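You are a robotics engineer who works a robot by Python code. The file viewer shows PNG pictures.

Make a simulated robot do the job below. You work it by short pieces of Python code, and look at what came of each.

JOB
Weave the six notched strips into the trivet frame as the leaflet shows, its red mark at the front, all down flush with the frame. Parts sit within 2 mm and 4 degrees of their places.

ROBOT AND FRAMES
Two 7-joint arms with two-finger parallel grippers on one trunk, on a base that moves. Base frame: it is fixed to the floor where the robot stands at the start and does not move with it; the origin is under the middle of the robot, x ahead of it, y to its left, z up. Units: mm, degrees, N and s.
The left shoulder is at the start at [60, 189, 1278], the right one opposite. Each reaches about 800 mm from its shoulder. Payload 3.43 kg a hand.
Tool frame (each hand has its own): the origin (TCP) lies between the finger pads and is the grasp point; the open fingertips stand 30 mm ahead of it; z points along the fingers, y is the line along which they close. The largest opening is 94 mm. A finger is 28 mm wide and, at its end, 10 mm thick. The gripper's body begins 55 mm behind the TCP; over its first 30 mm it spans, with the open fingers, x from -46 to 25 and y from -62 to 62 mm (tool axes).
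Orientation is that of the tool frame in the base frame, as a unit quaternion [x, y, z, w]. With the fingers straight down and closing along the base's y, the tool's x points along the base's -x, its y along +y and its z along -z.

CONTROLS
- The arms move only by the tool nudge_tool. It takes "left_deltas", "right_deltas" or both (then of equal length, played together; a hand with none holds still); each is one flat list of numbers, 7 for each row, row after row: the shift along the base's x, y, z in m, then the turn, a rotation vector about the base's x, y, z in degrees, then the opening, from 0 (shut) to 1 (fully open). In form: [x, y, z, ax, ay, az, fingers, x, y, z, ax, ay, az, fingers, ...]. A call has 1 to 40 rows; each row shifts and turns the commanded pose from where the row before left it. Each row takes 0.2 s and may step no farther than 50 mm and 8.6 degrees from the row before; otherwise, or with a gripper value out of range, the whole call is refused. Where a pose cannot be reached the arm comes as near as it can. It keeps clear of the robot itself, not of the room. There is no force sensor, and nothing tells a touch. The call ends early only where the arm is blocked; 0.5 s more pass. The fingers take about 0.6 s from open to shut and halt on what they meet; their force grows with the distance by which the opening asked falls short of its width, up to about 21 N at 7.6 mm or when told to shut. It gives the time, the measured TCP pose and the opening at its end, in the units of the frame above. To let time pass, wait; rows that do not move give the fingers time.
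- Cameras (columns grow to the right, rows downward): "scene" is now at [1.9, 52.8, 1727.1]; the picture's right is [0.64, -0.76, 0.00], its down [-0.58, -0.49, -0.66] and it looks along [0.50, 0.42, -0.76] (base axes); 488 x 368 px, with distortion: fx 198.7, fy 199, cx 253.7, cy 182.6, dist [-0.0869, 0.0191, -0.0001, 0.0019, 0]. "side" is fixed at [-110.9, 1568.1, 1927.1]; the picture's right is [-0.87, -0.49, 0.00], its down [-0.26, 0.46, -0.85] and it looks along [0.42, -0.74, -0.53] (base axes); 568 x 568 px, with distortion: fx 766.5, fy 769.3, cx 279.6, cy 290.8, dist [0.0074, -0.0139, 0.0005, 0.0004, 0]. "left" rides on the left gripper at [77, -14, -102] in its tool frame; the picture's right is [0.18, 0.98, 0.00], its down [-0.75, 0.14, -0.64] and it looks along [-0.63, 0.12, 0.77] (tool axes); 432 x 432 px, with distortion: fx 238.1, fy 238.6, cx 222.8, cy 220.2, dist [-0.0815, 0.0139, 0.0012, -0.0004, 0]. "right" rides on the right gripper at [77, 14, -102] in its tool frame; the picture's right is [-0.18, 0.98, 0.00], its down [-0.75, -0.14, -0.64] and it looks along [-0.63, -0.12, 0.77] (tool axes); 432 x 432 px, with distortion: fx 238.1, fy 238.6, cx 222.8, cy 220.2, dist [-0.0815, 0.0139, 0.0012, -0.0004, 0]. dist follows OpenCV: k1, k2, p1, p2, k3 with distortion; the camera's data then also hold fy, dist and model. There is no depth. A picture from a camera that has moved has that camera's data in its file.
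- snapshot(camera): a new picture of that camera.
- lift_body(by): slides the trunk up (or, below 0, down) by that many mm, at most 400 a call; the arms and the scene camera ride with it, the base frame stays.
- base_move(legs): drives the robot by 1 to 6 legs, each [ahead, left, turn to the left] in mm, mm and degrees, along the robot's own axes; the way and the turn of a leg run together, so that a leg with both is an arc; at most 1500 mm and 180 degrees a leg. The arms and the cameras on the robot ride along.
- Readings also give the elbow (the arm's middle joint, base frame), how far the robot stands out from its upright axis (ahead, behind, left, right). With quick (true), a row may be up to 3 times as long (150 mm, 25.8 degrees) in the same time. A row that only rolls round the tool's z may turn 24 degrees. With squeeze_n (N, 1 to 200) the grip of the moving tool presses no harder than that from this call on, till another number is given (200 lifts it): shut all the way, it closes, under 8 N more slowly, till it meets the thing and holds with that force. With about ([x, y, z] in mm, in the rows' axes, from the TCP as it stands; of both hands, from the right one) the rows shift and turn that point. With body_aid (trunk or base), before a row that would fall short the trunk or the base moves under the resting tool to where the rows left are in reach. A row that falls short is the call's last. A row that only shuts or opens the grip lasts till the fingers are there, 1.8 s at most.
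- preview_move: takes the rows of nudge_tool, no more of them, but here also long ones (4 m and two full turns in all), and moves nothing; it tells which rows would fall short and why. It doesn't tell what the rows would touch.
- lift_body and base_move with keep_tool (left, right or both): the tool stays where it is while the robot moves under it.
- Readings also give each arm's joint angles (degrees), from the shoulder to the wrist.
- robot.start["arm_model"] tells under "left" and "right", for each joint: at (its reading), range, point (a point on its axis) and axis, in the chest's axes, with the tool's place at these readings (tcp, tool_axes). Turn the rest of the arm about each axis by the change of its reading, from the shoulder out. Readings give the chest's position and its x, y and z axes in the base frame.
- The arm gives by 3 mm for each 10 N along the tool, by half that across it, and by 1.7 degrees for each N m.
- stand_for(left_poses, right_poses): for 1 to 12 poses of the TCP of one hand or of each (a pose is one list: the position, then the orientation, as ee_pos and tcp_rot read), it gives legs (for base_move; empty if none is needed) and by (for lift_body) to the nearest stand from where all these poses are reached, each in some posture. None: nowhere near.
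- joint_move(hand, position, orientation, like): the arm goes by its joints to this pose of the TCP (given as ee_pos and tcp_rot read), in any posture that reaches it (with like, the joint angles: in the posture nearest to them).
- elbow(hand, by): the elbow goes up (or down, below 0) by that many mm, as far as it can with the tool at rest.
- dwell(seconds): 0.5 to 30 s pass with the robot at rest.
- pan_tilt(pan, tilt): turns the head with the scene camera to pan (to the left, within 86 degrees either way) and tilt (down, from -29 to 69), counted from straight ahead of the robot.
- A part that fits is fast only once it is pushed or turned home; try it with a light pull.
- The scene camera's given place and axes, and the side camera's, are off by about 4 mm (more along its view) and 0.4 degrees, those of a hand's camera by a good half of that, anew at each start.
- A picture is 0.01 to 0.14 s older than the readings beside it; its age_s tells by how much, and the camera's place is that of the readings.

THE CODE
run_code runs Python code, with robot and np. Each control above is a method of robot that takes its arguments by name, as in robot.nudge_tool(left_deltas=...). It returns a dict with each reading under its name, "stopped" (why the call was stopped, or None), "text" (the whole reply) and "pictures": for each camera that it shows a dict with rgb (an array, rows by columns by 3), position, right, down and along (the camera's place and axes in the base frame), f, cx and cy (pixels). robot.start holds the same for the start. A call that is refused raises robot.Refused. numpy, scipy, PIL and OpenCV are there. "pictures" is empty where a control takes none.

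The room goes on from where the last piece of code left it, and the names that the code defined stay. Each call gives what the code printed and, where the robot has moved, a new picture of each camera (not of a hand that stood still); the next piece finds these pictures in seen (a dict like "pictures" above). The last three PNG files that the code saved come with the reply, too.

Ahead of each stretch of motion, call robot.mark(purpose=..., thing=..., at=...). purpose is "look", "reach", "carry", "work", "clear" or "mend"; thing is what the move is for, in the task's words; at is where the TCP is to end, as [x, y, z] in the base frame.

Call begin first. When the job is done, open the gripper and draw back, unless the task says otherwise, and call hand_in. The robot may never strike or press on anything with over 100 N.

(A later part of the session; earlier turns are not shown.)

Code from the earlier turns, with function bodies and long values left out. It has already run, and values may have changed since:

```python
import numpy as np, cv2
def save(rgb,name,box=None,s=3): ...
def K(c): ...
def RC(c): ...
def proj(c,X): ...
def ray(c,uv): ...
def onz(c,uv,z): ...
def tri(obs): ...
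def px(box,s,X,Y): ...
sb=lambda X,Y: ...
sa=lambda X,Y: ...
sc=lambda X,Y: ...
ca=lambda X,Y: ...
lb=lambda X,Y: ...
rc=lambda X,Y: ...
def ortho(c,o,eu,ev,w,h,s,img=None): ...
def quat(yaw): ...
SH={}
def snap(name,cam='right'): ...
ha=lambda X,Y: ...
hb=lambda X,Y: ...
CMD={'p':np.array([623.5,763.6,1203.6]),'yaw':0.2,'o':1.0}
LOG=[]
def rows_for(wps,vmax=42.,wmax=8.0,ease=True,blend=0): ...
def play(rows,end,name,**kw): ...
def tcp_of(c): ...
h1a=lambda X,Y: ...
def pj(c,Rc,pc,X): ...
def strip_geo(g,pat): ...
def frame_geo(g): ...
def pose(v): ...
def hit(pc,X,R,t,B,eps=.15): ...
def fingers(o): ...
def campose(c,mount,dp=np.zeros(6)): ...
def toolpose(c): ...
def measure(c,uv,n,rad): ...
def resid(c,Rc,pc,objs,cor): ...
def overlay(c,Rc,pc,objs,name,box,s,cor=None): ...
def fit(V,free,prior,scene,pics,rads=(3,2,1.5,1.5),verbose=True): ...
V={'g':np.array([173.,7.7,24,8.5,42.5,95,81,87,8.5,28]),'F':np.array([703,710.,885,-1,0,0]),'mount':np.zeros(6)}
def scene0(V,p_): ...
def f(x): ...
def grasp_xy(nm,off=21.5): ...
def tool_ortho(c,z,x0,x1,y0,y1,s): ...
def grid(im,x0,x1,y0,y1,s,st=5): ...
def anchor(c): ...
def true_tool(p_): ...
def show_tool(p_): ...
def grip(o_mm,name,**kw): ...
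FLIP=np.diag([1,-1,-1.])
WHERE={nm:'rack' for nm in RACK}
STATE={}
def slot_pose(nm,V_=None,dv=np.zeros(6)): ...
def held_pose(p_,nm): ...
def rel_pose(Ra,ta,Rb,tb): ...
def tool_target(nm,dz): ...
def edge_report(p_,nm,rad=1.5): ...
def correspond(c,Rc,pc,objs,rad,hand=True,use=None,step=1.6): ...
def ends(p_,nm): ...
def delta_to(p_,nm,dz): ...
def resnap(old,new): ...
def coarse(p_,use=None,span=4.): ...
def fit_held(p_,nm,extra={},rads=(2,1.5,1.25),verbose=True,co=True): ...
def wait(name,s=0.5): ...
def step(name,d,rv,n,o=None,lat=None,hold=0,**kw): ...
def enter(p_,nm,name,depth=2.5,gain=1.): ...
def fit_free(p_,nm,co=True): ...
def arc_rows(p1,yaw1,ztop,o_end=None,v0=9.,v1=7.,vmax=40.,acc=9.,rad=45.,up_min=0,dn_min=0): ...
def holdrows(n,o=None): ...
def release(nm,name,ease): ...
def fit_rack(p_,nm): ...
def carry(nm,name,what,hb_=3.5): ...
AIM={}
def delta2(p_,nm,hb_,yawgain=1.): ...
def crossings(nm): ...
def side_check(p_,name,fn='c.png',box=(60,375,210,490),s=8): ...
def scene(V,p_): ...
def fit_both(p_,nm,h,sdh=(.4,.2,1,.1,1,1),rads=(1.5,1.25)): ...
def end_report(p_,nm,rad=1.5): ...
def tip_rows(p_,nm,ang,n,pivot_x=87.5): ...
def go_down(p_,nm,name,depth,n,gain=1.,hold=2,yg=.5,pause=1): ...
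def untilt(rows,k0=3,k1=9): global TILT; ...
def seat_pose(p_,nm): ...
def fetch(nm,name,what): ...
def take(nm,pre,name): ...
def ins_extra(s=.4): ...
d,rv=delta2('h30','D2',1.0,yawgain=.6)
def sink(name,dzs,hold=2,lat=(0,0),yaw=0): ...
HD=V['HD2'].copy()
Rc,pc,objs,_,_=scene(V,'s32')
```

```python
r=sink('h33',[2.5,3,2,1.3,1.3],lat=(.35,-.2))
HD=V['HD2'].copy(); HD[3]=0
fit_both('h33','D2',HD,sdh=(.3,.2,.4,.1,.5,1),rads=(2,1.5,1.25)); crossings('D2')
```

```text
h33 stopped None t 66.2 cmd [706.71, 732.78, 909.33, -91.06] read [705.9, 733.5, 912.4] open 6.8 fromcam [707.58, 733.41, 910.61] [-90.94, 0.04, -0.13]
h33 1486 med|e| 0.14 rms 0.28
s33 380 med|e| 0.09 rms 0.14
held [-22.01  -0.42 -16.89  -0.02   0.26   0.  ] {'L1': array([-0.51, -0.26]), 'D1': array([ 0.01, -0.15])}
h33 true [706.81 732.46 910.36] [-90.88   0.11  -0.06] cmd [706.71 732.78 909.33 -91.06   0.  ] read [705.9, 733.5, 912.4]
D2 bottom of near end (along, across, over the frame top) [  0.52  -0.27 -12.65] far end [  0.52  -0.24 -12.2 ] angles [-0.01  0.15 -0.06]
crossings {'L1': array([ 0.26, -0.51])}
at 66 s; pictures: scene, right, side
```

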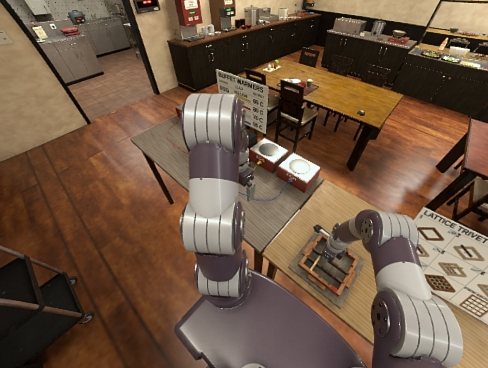

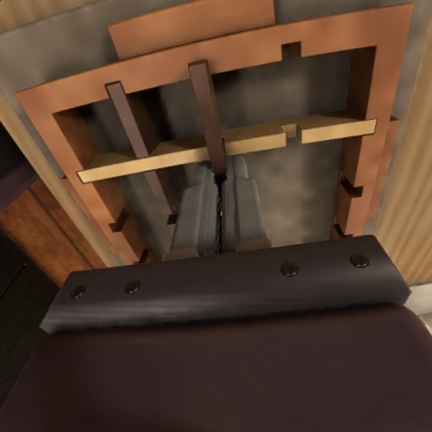

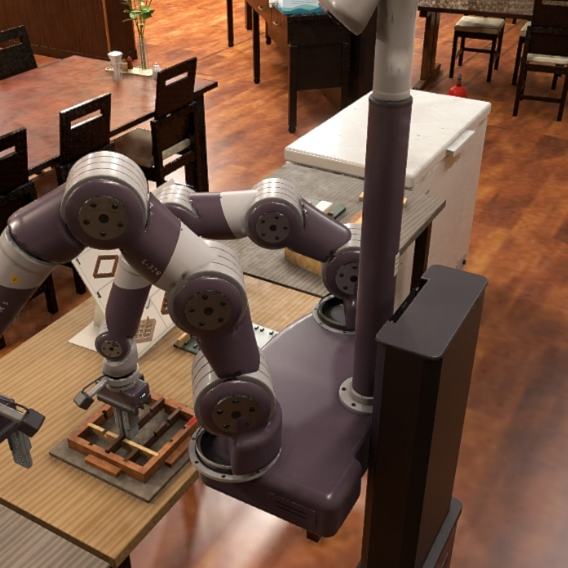

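```python
robot.mark(purpose="work",thing="press the second dark strip home",at=[706.8,732.4,901.3])
r=step('h34',np.array([-.1,-.25,-8.9-1.7]),np.zeros(3),4,hold=2)
HD=V['HD2'].copy(); HD[3]=0
fit_both('h34','D2',HD,sdh=(.3,.2,.4,.1,.5,1),rads=(2,1.5,1.25))
save(SH['h34']['rgb'],'a.png',(60,30,400,200),4); save(SH['s34']['rgb'],'b.png',(60,375,210,490),8)
```

```text
h34 stopped None t 67.5 cmd [706.61, 732.53, 898.73, -91.06] read [706.1, 732.3, 903.4] open 6.8 fromcam [708.44, 732.81, 902.5] [-90.87, 0.11, -0.23]
h34 1571 med|e| 0.15 rms 0.29
s34 378 med|e| 0.09 rms 0.15
held [-21.93  -0.51 -16.96  -0.08   0.34   0.  ] {'L1': array([-0.34,  0.19]), 'D1': array([ 0.19, -0.1 ])}
h34 true [706.71 731.51 901.31] [-90.88   0.14  -0.15] cmd [706.61 732.53 898.73 -91.06   0.  ] read [706.1, 732.3, 903.4]
D2 bottom of near end (along, across, over the frame top) [ -0.36  -0.41 -21.86] far end [ -0.36  -0.2  -21.25] angles [-0.07  0.2  -0.15]
at 68 s; pictures: scene, right, side, a.png, b.png
```

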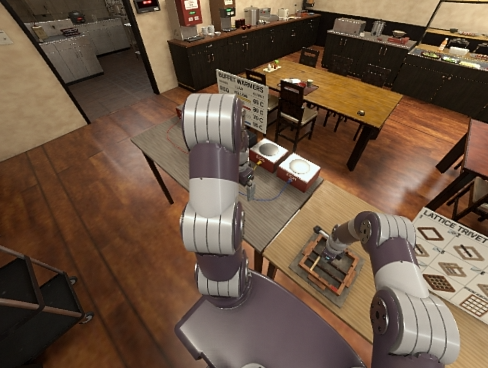

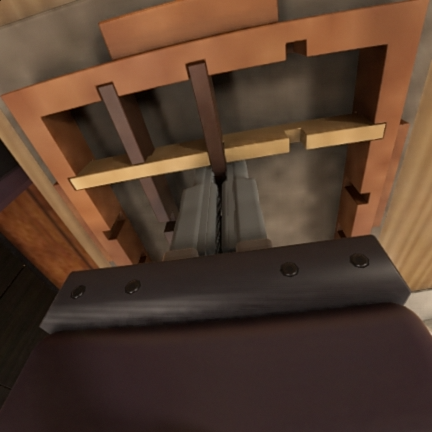

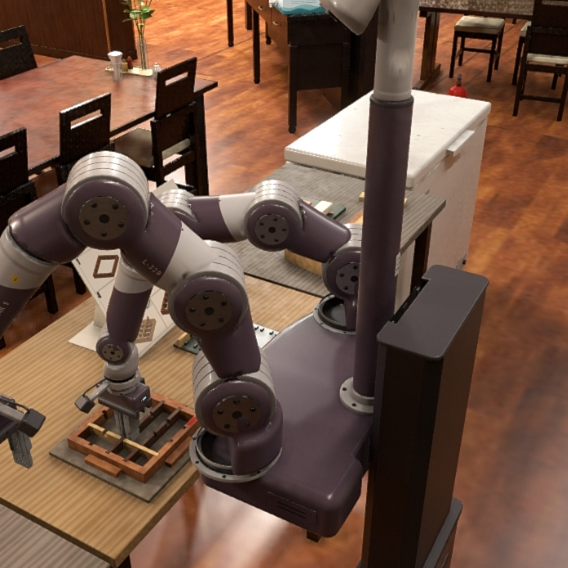

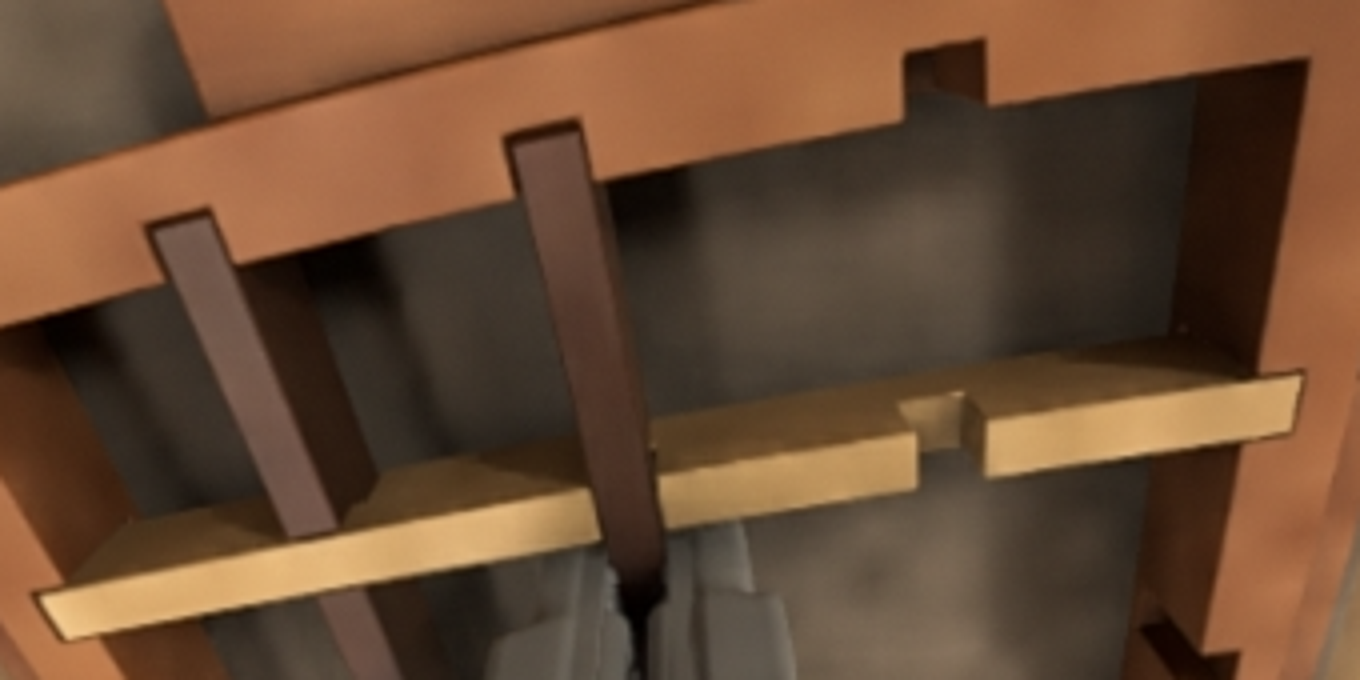

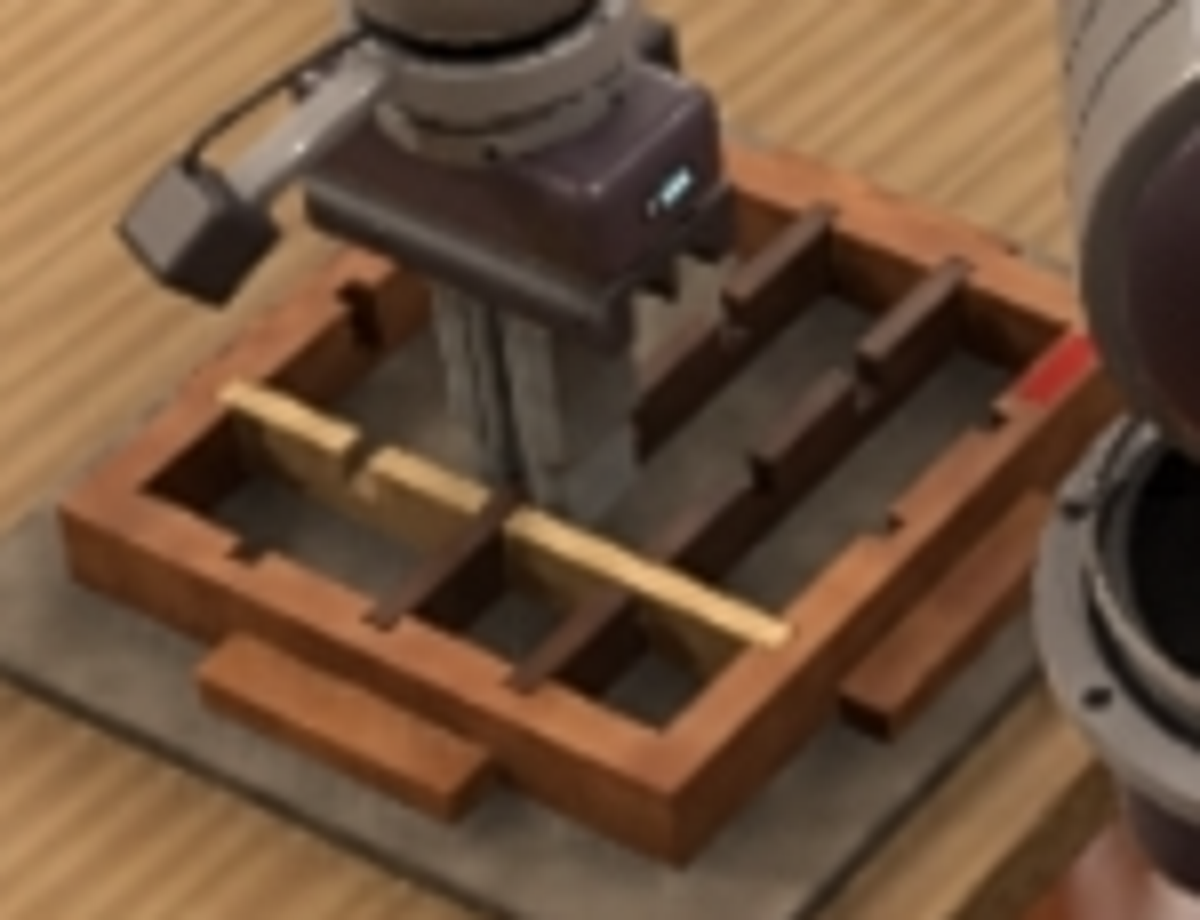

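```python
r=step('h35',np.array([-.15,.45,1.6]),np.zeros(3),1,hold=2)
HD=V['HD2'].copy(); HD[3]=0
fit_both('h35','D2',HD,sdh=(.3,.2,.4,.1,.5,1),rads=(2,1.5,1.25)); end_report('h35','D1'); end_report('h35','L1')
```

```text
h35 stopped None t 68.2 cmd [706.46, 732.98, 900.33, -91.06] read [706.2, 732.3, 903.4] open 6.8 fromcam [706.37, 732.05, 902.34] [-90.84, 0.13, 0.06]
h35 1576 med|e| 0.14 rms 0.28
s35 378 med|e| 0.09 rms 0.15
held [-21.92  -0.56 -17.02  -0.06   0.29   0.  ] {'L1': array([-0.33,  0.19]), 'D1': array([ 0.25, -0.11])}
h35 true [706.8  731.55 901.3 ] [-90.86   0.12   0.02] cmd [706.46 732.98 900.33 -91.06   0.  ] read [706.2, 732.3, 903.4]
D2 bottom of near end (along, across, over the frame top) [ -0.31  -0.39 -21.88] far end [ -0.31  -0.31 -21.37] angles [-0.02  0.17  0.02]
h35 D1 ['38.6:+0.29(19)', '47.5:+0.21(20)', '87.5:-0.15(25)']
h35 L1 ['-87.5:-0.30(23)', '-47.5:+0.08(22)', '-38.6:+0.13(21)', '-4.4:-0.11(21)', '4.4:-0.03(20)', '87.5:+0.25(20)']
at 68 s; pictures: scene, side
```

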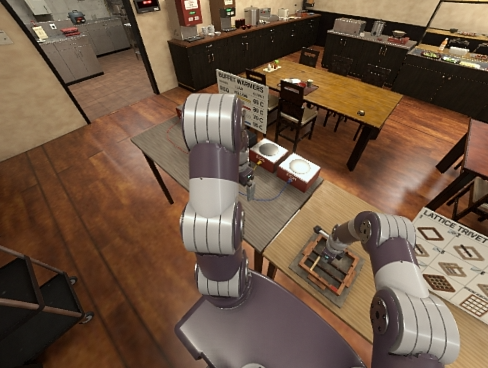

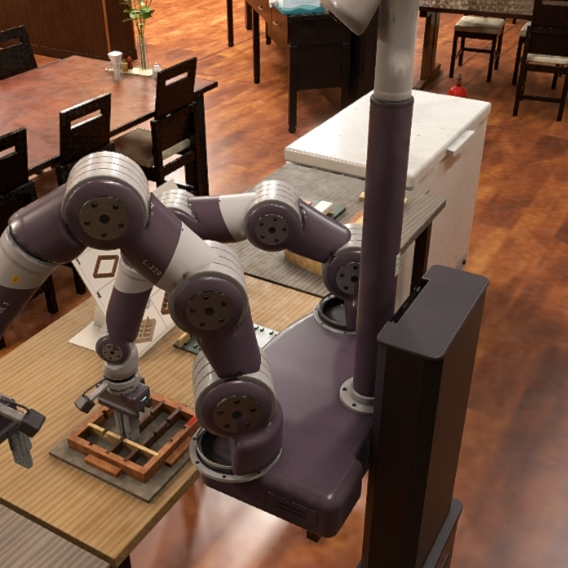

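```python
r=step('h36',np.array([0,.1,.8]),np.zeros(3),1,hold=2)
HD=V['HD2'].copy(); HD[3]=0
fit_both('h36','D2',HD,sdh=(.3,.2,.4,.1,.5,1),rads=(2,1.5,1.25))
save(SH['h36']['rgb'],'a.png',(90,50,230,110),10)
```

```text
h36 stopped None t 68.9 cmd [706.46, 733.08, 901.13, -91.06] read [706.2, 732.4, 903.4] open 6.8 fromcam [706.44, 732.15, 902.24] [-90.83, 0.13, 0.08]
h36 1564 med|e| 0.14 rms 0.29
s36 376 med|e| 0.09 rms 0.15
held [-21.93  -0.62 -17.05  -0.04   0.26   0.  ] {'L1': array([-0.33,  0.19]), 'D1': array([ 0.3 , -0.11])}
h36 true [706.82 731.58 901.29] [-90.85   0.14   0.05] cmd [706.46 733.08 901.13 -91.06   0.  ] read [706.2, 732.4, 903.4]
D2 bottom of near end (along, across, over the frame top) [ -0.27  -0.4  -21.86] far end [ -0.27  -0.39 -21.48] angles [-0.    0.12  0.06]
at 69 s; pictures: scene, side, a.png
```

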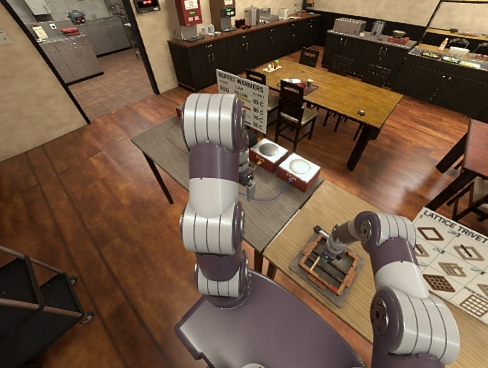

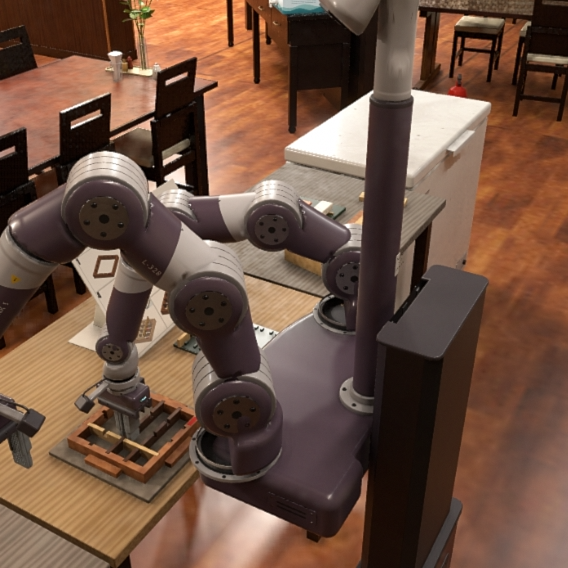

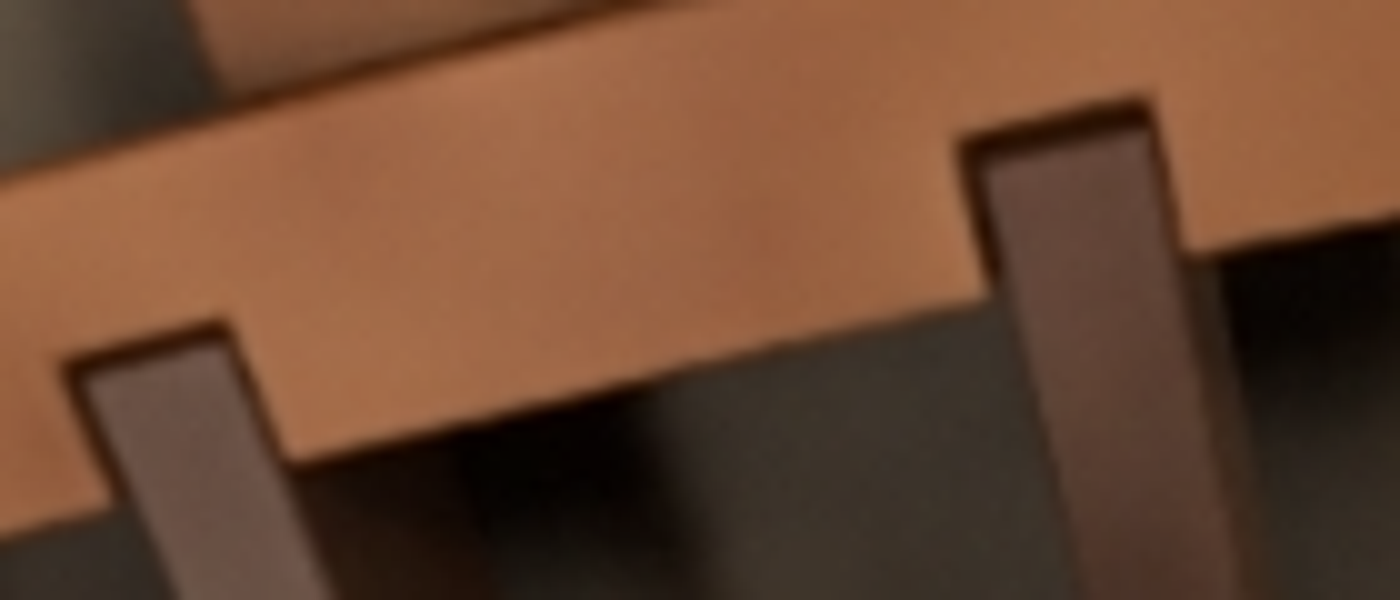

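```python
def fetch(nm,name,what,off):
    xy,yw=grasp_xy(nm,22.); tgt=np.r_[xy,895.2]-off
    robot.mark(purpose="reach",thing=what,at=[float(x) for x in np.r_[xy,895.2]])
    rows,end=arc_rows(tgt,yw-.15,955,v0=7,up_min=22,dn_min=24); rows=untilt(rows); print(len(rows)//7,'rows')
    pv=robot.preview_move(right_deltas=rows)['text']; assert pv.startswith('every'),pv
    return play(rows+holdrows(3),end,name)
sp=seat_pose('h36','D2')
r=release('D2','h37',0); V['ID2']=sp; V['ID1'][0]=0.; print(sp)
assert r['right_opening']>20
r=fetch('L2','h38',"the light strip with two notches down and one up (step 5)",np.array([1.3,0,1.]))
fit_rack('h38','L2')
Rc,pc,objs,_,_=scene(V,'h38'); overlay(SH['h38'],Rc,pc,objs,'a.png',(0,0,432,280),3.5)
save(snap('s38','side')['rgb'],'c.png',(40,370,235,510),6)
```

```text
h37 stopped None t 69.8 cmd [706.46, 733.08, 901.13, -91.06] read [707.1, 731.7, 901.8] open 23.9 fromcam [707.91, 732.08, 902.45] [-90.76, 0.44, -0.25]
[-0.22 -0.42  0.    0.    0.    0.  ]
20 rows
h38 stopped None t 75.1 cmd [809.81, 360.81, 894.2, -91.07] read [811.7, 362.2, 893.7] open 23.9 fromcam [810.5, 360.88, 894.07] [-90.89, 0.2, -0.28]
h38 481 med|e| 0.07 rms 0.15
L2 in the tool [-23.49   0.71 -14.91  -0.09   0.27   0.2 ]
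h38 true [811.82 362.19 893.72] [-90.82   0.27  -0.21] cmd [809.81 360.81 894.2  -91.07   0.26] read [811.7, 362.2, 893.7]
at 75 s; pictures: scene, right, side, a.png, c.png
```

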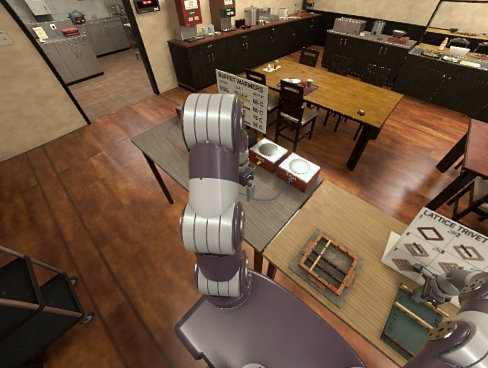

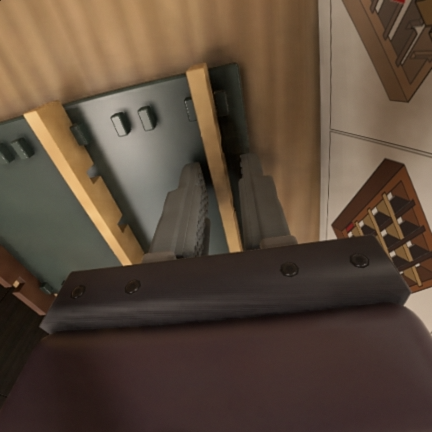

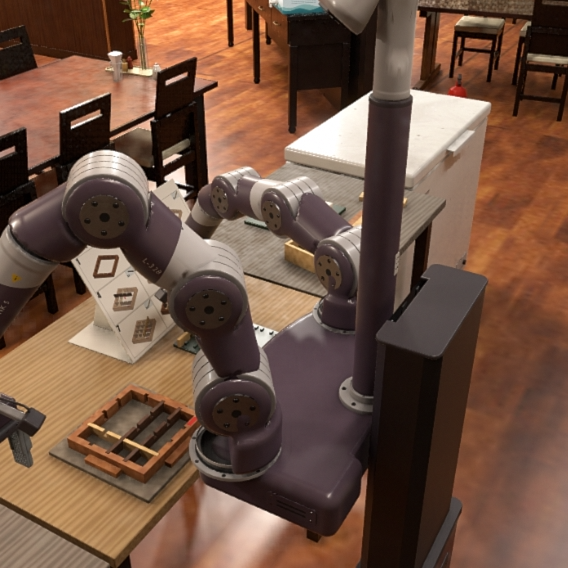

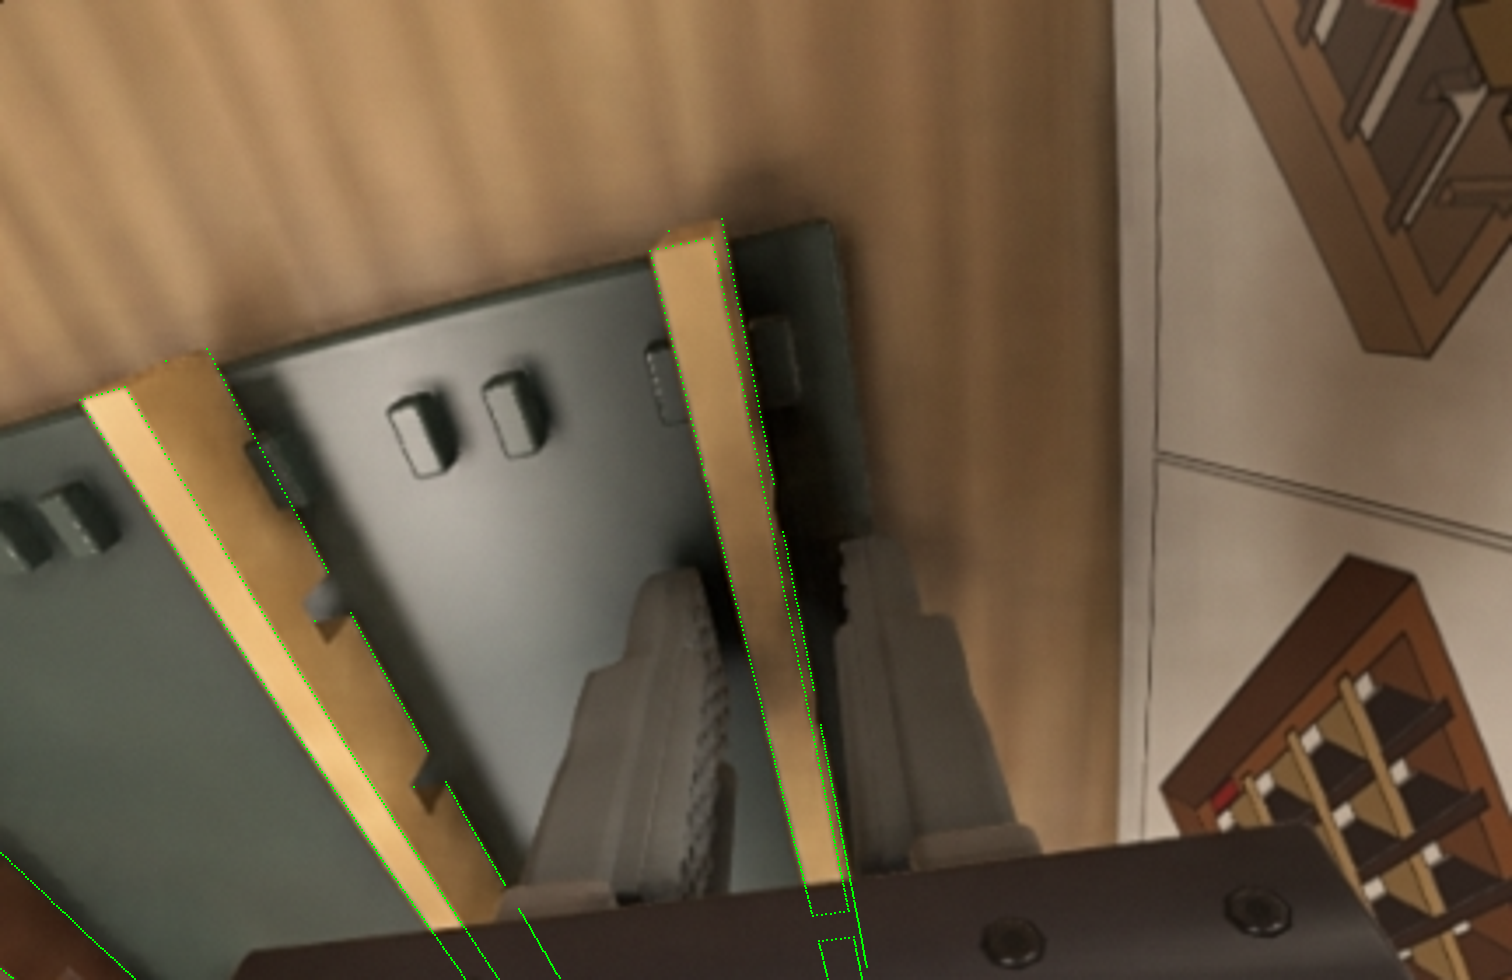

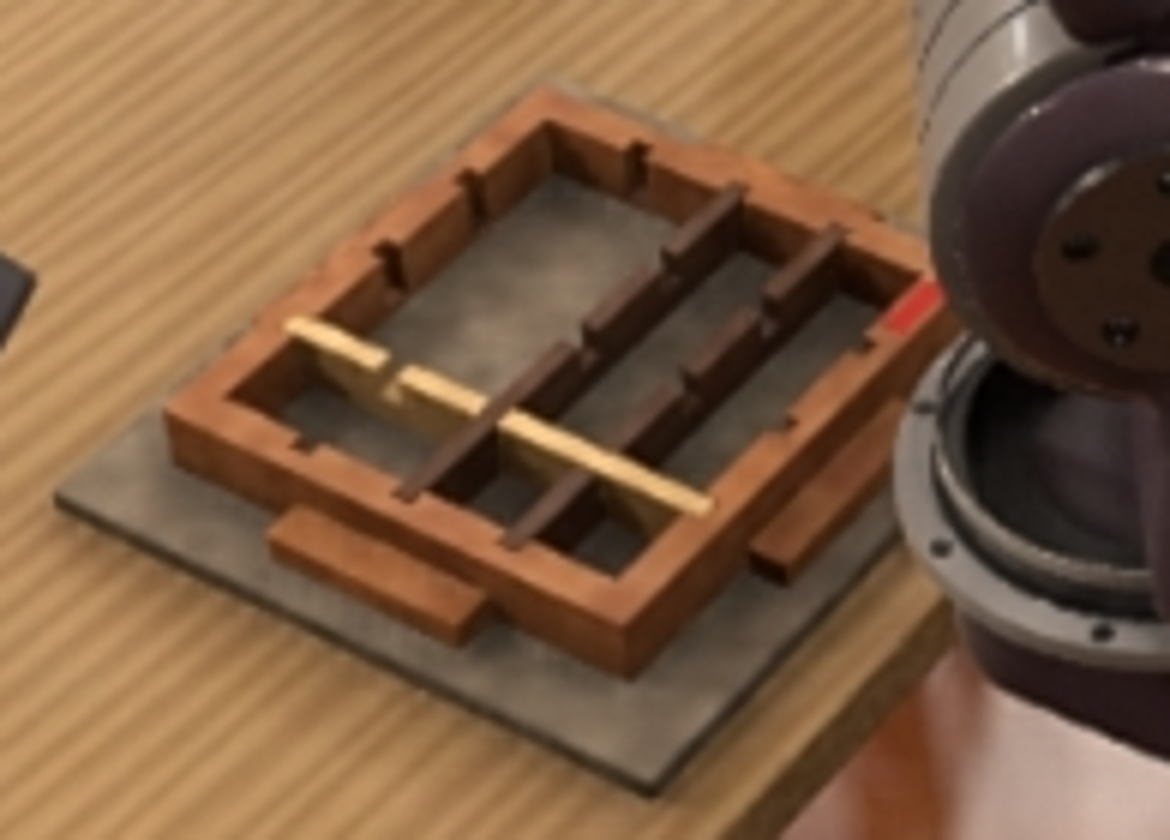

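```python
def take(nm,pre,name,hx=-21.2):
    h=fit_rack(pre,nm); Rt,pt=true_tool(pre); d=(Rt@FLIP)@np.array([(h[0]-hx) if abs(h[0]-hx)>.8 else 0,(h[1]+.35)*.9,0])+[0,0,(h[2]+16.2) if abs(h[2]+16.2)>1 else 0]; rows=[]
    if np.linalg.norm(d)>.7: rows=[*(d/1e3),0,0,0,17/94.]
    else: d=d*0
    print('shift',d)
    r=play([float(x) for x in rows+[0,0,0,0,0,0,0]],np.r_[CMD['p']+d,CMD['yaw'],0],name); assert 6<r['right_opening']<8.5, r['right_opening']
    old=V[nm].copy(); STATE[name]=dict(WHERE); coarse(name)
    fit(V,{'d'+name:range(6),nm:[0,1,3]},{'d'+name:(0,np.array([1.5,1.5,1.5,.12,.12,.15])),nm:(old,np.array([1,.5,1,.2,1,1]))},scene,[name],rads=(2.5,1.5,1.25))
    Rt,pt=true_tool(name); v=V[nm].copy(); v[2]=V['zr'][0]; h=rel_pose(Rt@FLIP,pt,*pose(v)); V[nm]=old; print('held',h)
    h[1]+=np.radians(h[3])*(65-h[0])*.7; h[3]=0; h[5]=0; V['H'+nm]=h; WHERE[nm]='held'; STATE[name]=dict(WHERE); print('held',h)
    off=pt-CMD['p']; print('true-cmd',off); return off
off=take('L2','h38','h39')
OFFG=np.array([1.3,-.4,.5])
r=carry('L2','h40',"the second light strip to the middle slots",hb_=3.5)
fit_held('h40','L2',extra=ins_extra()); show_tool('h40'); crossings('L2')
Rc,pc,objs,_,_=scene(V,'h40'); overlay(SH['h40'],Rc,pc,objs,'a.png',(0,0,432,280),3.5)
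for k in('D1','D2'): end_report('h40',k)
```

```text
h38 482 med|e| 0.06 rms 0.15
L2 in the tool [-23.49   0.72 -14.94  -0.09   0.27   0.2 ]
h38 true [811.85 362.2  893.75] [-90.82   0.27  -0.2 ] cmd [809.81 360.81 894.2  -91.07   0.26] read [811.7, 362.2, 893.7]
shift [-0.99 -2.28  1.24]
h39 stopped None t 75.8 cmd [808.82, 358.53, 895.44, -91.07] read [808.8, 359.7, 895.2] open 6.7 fromcam [809.48, 359.03, 894.58] [-90.85, 0.34, -0.24]
h39 423 med|e| 0.06 rms 0.15
held [-21.01  -0.29 -15.79  -0.06   0.36   0.09]
held [-21.01  -0.36 -15.79   0.     0.36   0.  ]
true-cmd [ 1.48  1.27 -0.82]
20 rows [684.47 710.28 924.78] [-0.89  0.01  0.36]
h40 stopped None t 81.5 cmd [684.47, 710.28, 924.78, -0.99] read [684.6, 711.5, 925.8] open 6.7 fromcam [684.22, 711.8, 926.78] [-0.77, 0.02, 0.16]
h40 1698 med|e| 0.15 rms 0.26
dh40 [ 0.69 -1.75 -1.48 -0.03  0.06 -0.03]
HL2 [-20.94  -0.23 -15.79  -0.01   0.36   0.  ]
IL1 [-0.09  0.34  0.    0.    0.    0.  ]
ID2 [-0.3 -0.3  0.   0.   0.   0. ]
ID1 [ 0.06 -0.32  0.    0.    0.    0.  ]
L2 bottom of near end (along, across, over the frame top) [0.96 0.14 3.28] far end [ 0.96 -0.09  3.7 ] angles [0.08 0.14 0.01]
h40 true [684.79 709.96 925.22] [-0.8  -0.01  0.22] cmd [684.47 710.28 924.78  -0.99   0.  ] read [684.6, 711.5, 925.8]
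crossings {'D2': array([-0.3,  0.3]), 'D1': array([-0.32, -0.06])}
h40 D1 ['-87.5:+0.10(17)', '-47.5:-0.09(17)', '-38.6:-0.18(17)', '4.4:-0.31(18)', '38.6:+0.31(19)', '47.5:+0.06(19)', '87.5:-0.14(20)']
h40 D2 ['-87.5:-1.19(11)', '87.5:-0.01(13)']
at 82 s; pictures: scene, right, side, a.png
```

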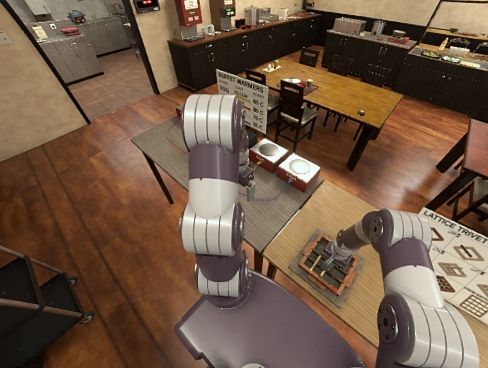

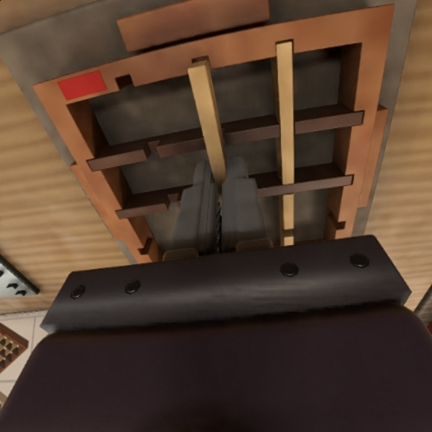

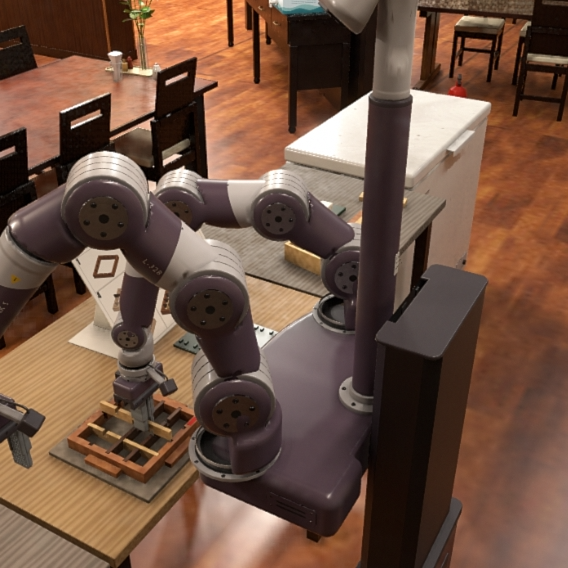

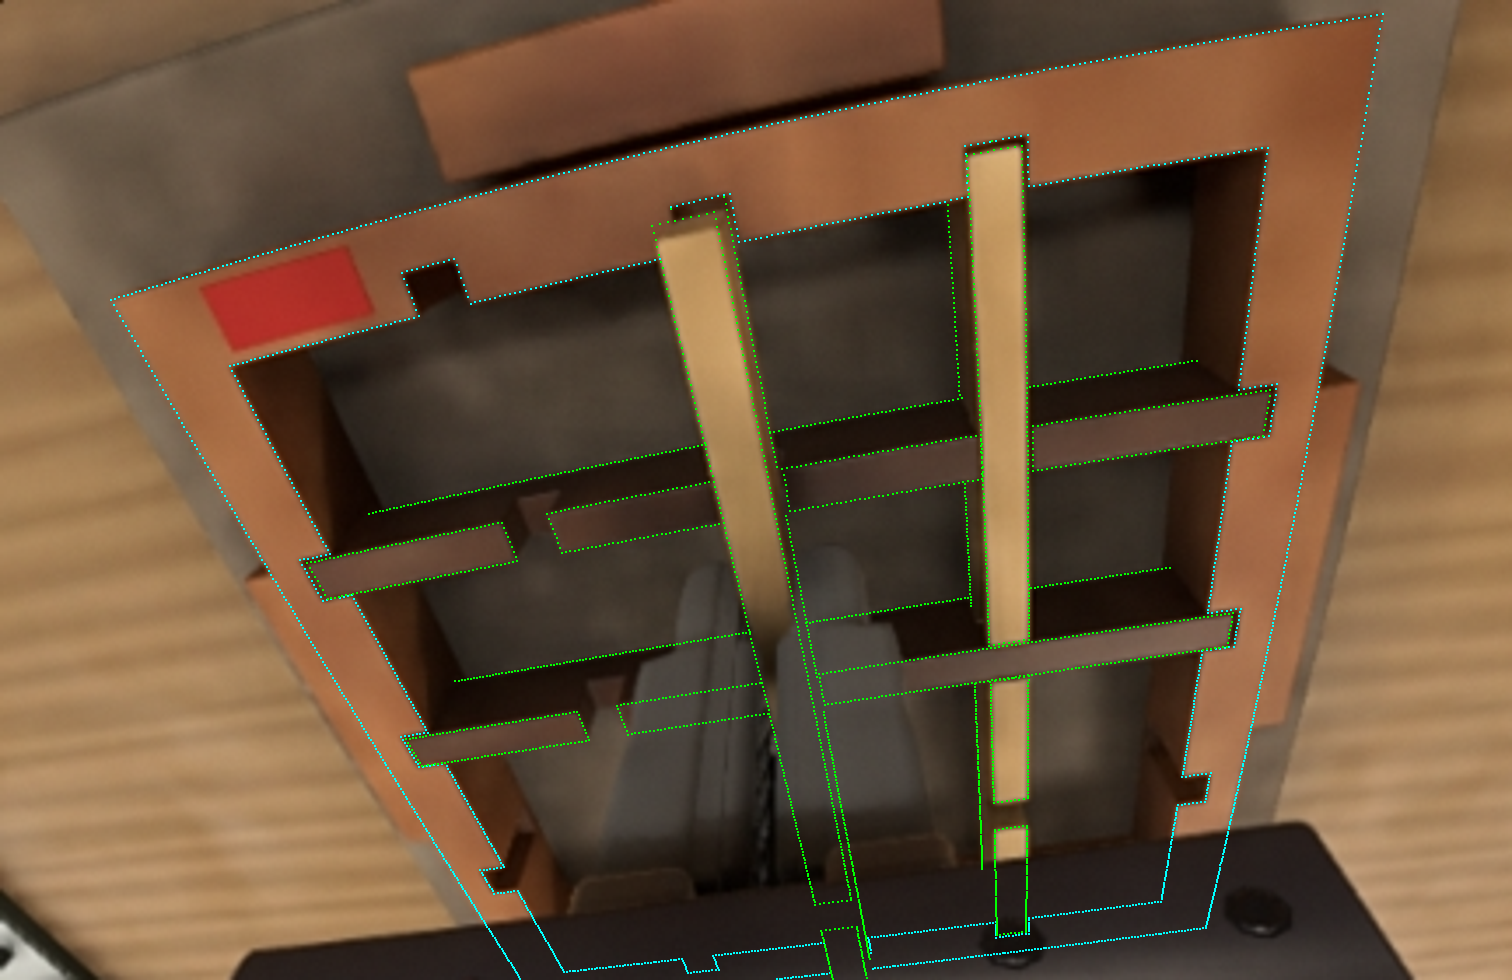

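```python
V['HL2'][0]=-22.4
fit_held('h40','L2',extra=ins_extra(),co=False); end_report('h40','L2')
Rc,pc,objs,_,_=scene(V,'h40'); overlay(SH['h40'],Rc,pc,objs,'a.png',(170,45,240,105),14)
Rc,pc,objs,_,_=scene(V,'h39'); overlay(SH['h39'],Rc,pc,objs,'b.png',(10,45,260,200),5)
h=V['HL2'].copy(); fit_both('h40','L2',h,sdh=(.2,.2,.5,.06,.3,1)); crossings('L2')
```

```text
h40 1707 med|e| 0.15 rms 0.26
dh40 [ 0.7  -1.74 -1.48 -0.03  0.07 -0.03]
HL2 [-22.65  -0.24 -15.79  -0.01   0.36   0.  ]
IL1 [-0.09  0.34  0.    0.    0.    0.  ]
ID2 [-0.33 -0.29  0.    0.    0.    0.  ]
ID1 [ 0.07 -0.32  0.    0.    0.    0.  ]
L2 bottom of near end (along, across, over the frame top) [-0.76  0.13  3.27] far end [-0.76 -0.09  3.69] angles [0.07 0.14 0.01]
h40 L2 ['87.5:-0.02(29)']
h40 1706 med|e| 0.15 rms 0.25
s40 466 med|e| 0.09 rms 0.14
held [-22.59  -0.31 -15.02  -0.04   0.21   0.  ] {'L1': array([-0.09,  0.34]), 'D2': array([-0.32, -0.29]), 'D1': array([ 0.06, -0.33])}
h40 true [684.79 709.96 925.22] [-0.8  -0.01  0.23] cmd [684.47 710.28 924.78  -0.99   0.  ] read [684.6, 711.5, 925.8]
L2 bottom of near end (along, across, over the frame top) [-0.64  0.03  4.28] far end [-0.64 -0.12  4.23] angles [ 0.05 -0.02  0.01]
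crossings {'D2': array([-0.29,  0.32]), 'D1': array([-0.33, -0.06])}
at 82 s; pictures: a.png, b.png
```

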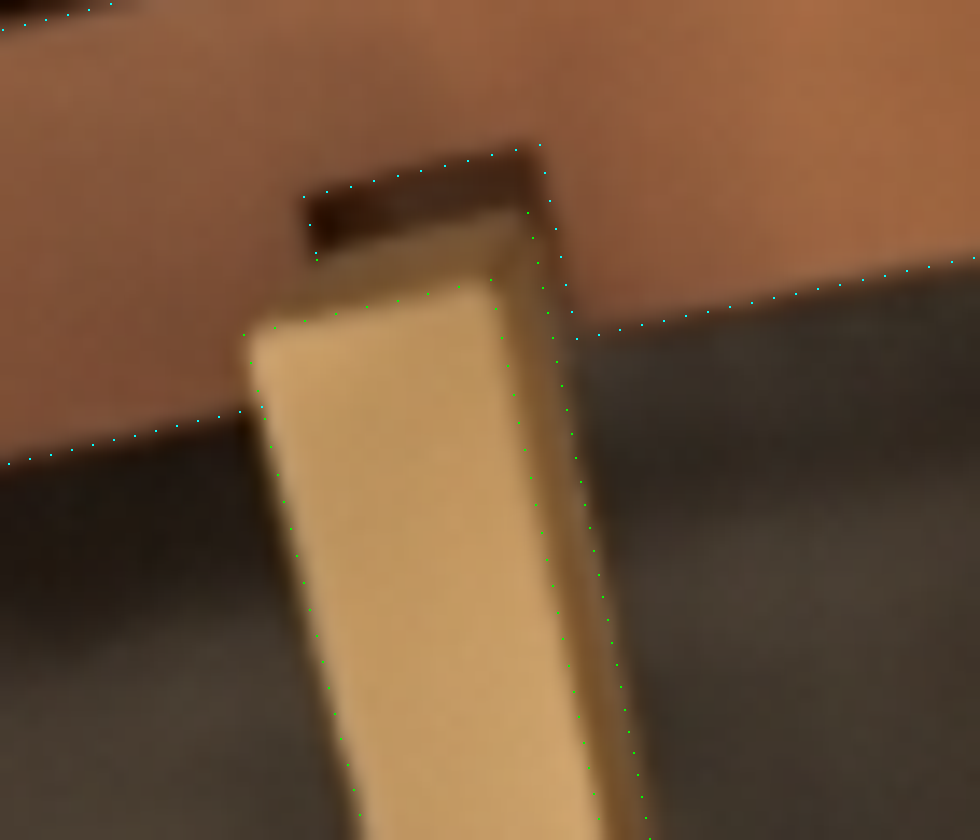

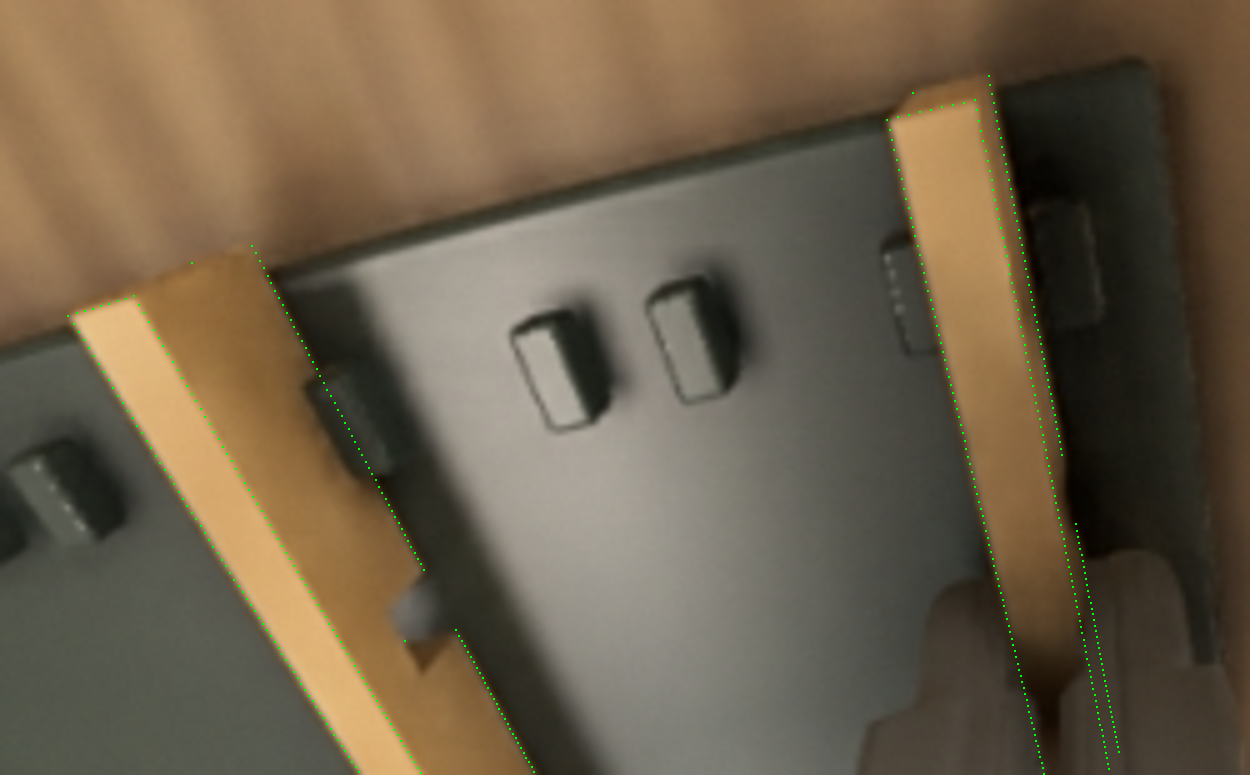

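```python
V['HL2'][3]=0; V['HL2'][2]=-15.2
AIM['L2']=np.array([-.05,.05,0,0,0,0])
d,rv=delta2('h40','L2',1.0,yawgain=.5); print(d,rv)
r=step('h41',d,rv,2,lat=1,hold=3)
fit_held('h41','L2',extra=ins_extra(.2)); show_tool('h41')
```

```text
[-0.59 -0.07 -3.08] [ 0.    0.   -0.04]
h41 stopped None t 82.6 cmd [683.88, 710.21, 921.7, -1.03] read [682.7, 710.9, 921.9] open 6.7 fromcam [685.51, 710.2, 921.92] [-0.89, -0.06, 0.15]
h41 1743 med|e| 0.15 rms 0.26
dh41 [-0.64 -0.8   0.24  0.    0.07  0.08]
HL2 [-22.55  -0.31 -15.2   -0.02   0.21   0.  ]
IL1 [-0.1   0.29  0.    0.    0.    0.  ]
ID2 [-0.29 -0.29  0.    0.    0.    0.  ]
ID1 [ 0.06 -0.32  0.    0.    0.    0.  ]
L2 bottom of near end (along, across, over the frame top) [-0.58  0.52  0.93] far end [-0.58  0.34  0.91] angles [ 0.06 -0.01  0.06]
h41 true [684.76 709.52 922.06] [-0.81 -0.05  0.22] cmd [683.88 710.21 921.7   -1.03   0.  ] read [682.7, 710.9, 921.9]
at 83 s; pictures: scene, right, side
```

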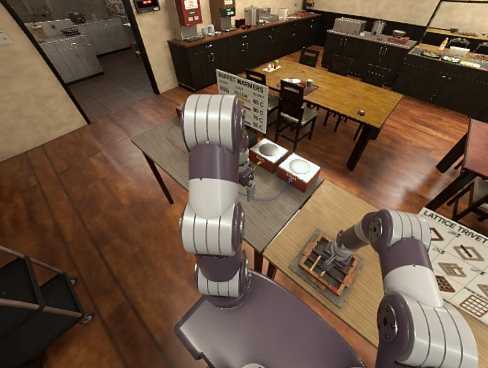

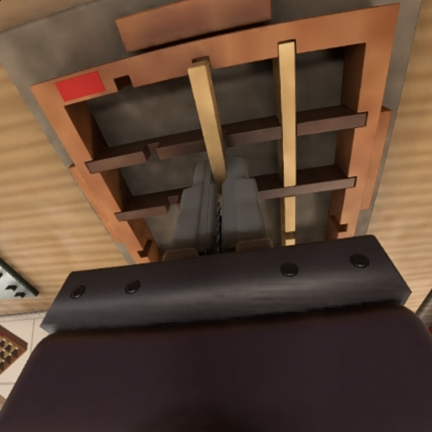

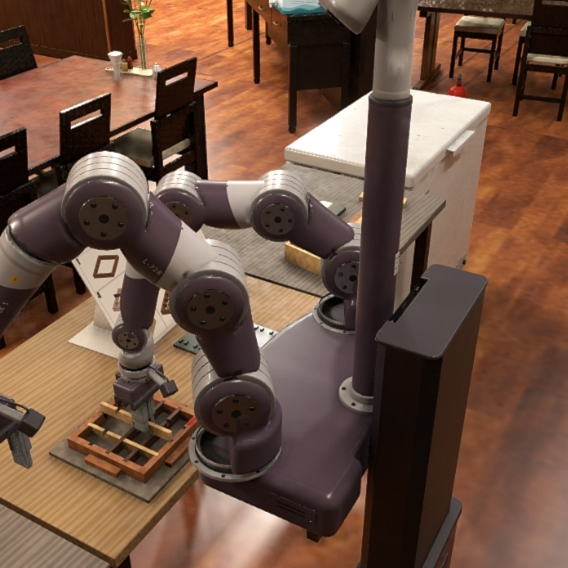

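```python
AIM['L2']=np.array([-.05,0,0,0,0,0])
d,rv=delta2('h41','L2',.6,yawgain=.3); print(d,rv)
r=step('h42',d,rv,1,hold=3)
fit_held('h42','L2',extra=ins_extra(.2)); show_tool('h42')
```

```text
[-0.52  0.45 -0.32] [ 0.    0.   -0.02]
h42 stopped None t 83.5 cmd [683.36, 710.66, 921.38, -1.05] read [682.8, 711.1, 922.0] open 6.7 fromcam [685.71, 710.52, 922.11] [-0.89, -0.05, 0.15]
h42 1754 med|e| 0.16 rms 0.26
dh42 [-0.72 -1.01  0.2   0.04  0.05  0.09]
HL2 [-22.56  -0.31 -15.2   -0.02   0.21   0.  ]
IL1 [-0.12  0.39  0.    0.    0.    0.  ]
ID2 [-0.29 -0.3   0.    0.    0.    0.  ]
ID1 [ 0.1  -0.32  0.    0.    0.    0.  ]
L2 bottom of near end (along, across, over the frame top) [-0.76  0.33  1.08] far end [-0.76  0.12  1.11] angles [0.07 0.01 0.02]
h42 true [684.92 709.69 922.23] [-0.8  -0.01  0.2 ] cmd [683.36 710.66 921.38  -1.05   0.  ] read [682.8, 711.1, 922.0]
at 84 s; pictures: scene, side
```

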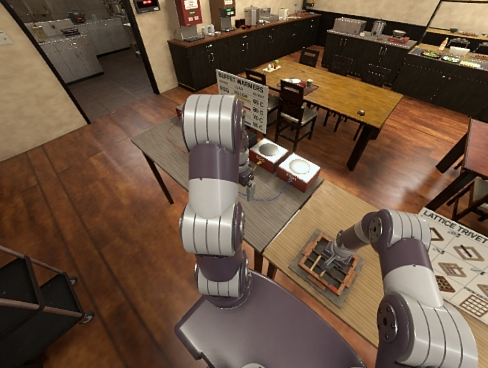

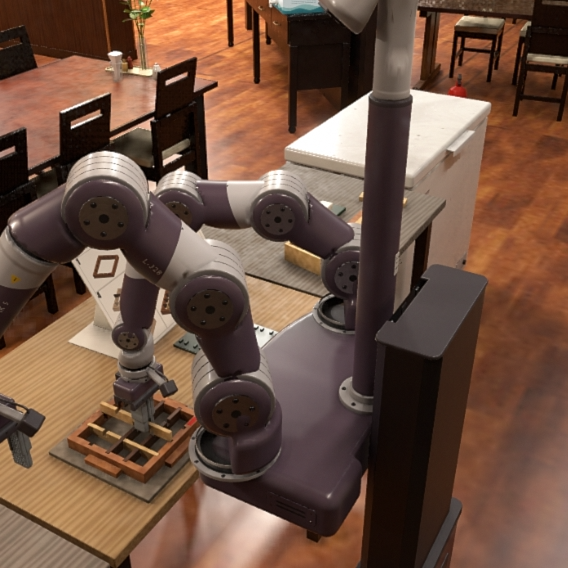

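```python
r=step('h43',np.array([-.75,.1,-.4]),np.zeros(3),1,hold=3)
fit_held('h43','L2',extra=ins_extra(.2)); show_tool('h43')
for p_ in LOG[-4:]: c=SH[p_]; print(p_,c['time'],c['right_joint angles'],c['chest position'])
```

```text
h43 stopped None t 84.4 cmd [682.61, 710.76, 920.98, -1.05] read [682.6, 711.5, 921.4] open 6.7 fromcam [683.0, 711.16, 922.86] [-0.77, 0.05, 0.17]
h43 1720 med|e| 0.14 rms 0.26
dh43 [ 0.75 -1.01 -1.46 -0.06  0.05 -0.02]
HL2 [-22.57  -0.31 -15.2   -0.02   0.21   0.  ]
IL1 [-0.08  0.38  0.    0.    0.    0.  ]
ID2 [-0.29 -0.28  0.    0.    0.    0.  ]
ID1 [ 0.1  -0.32  0.    0.    0.    0.  ]
L2 bottom of near end (along, across, over the frame top) [0.52 0.03 0.22] far end [ 0.52 -0.22  0.19] angles [ 0.08 -0.01  0.01]
h43 true [683.65 710.02 921.34] [-0.79 -0.    0.22] cmd [682.61 710.76 920.98  -1.05   0.  ] read [682.6, 711.5, 921.4]
h40 81.5 [-26.7, 50.0, 27.3, 87.0, 0.3, 15.8, 27.3] [276.0, 723.0, 1279.2]
h41 82.6 [-26.6, 50.4, 27.4, 86.7, 0.2, 15.5, 27.4] [276.0, 723.0, 1279.2]
h42 83.5 [-26.7, 50.4, 27.4, 86.6, 0.2, 15.6, 27.4] [276.0, 722.9, 1279.2]
h43 84.4 [-26.8, 50.5, 27.5, 86.7, 0.3, 15.3, 27.5] [276.0, 722.9, 1279.2]
at 84 s; pictures: scene, side
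```

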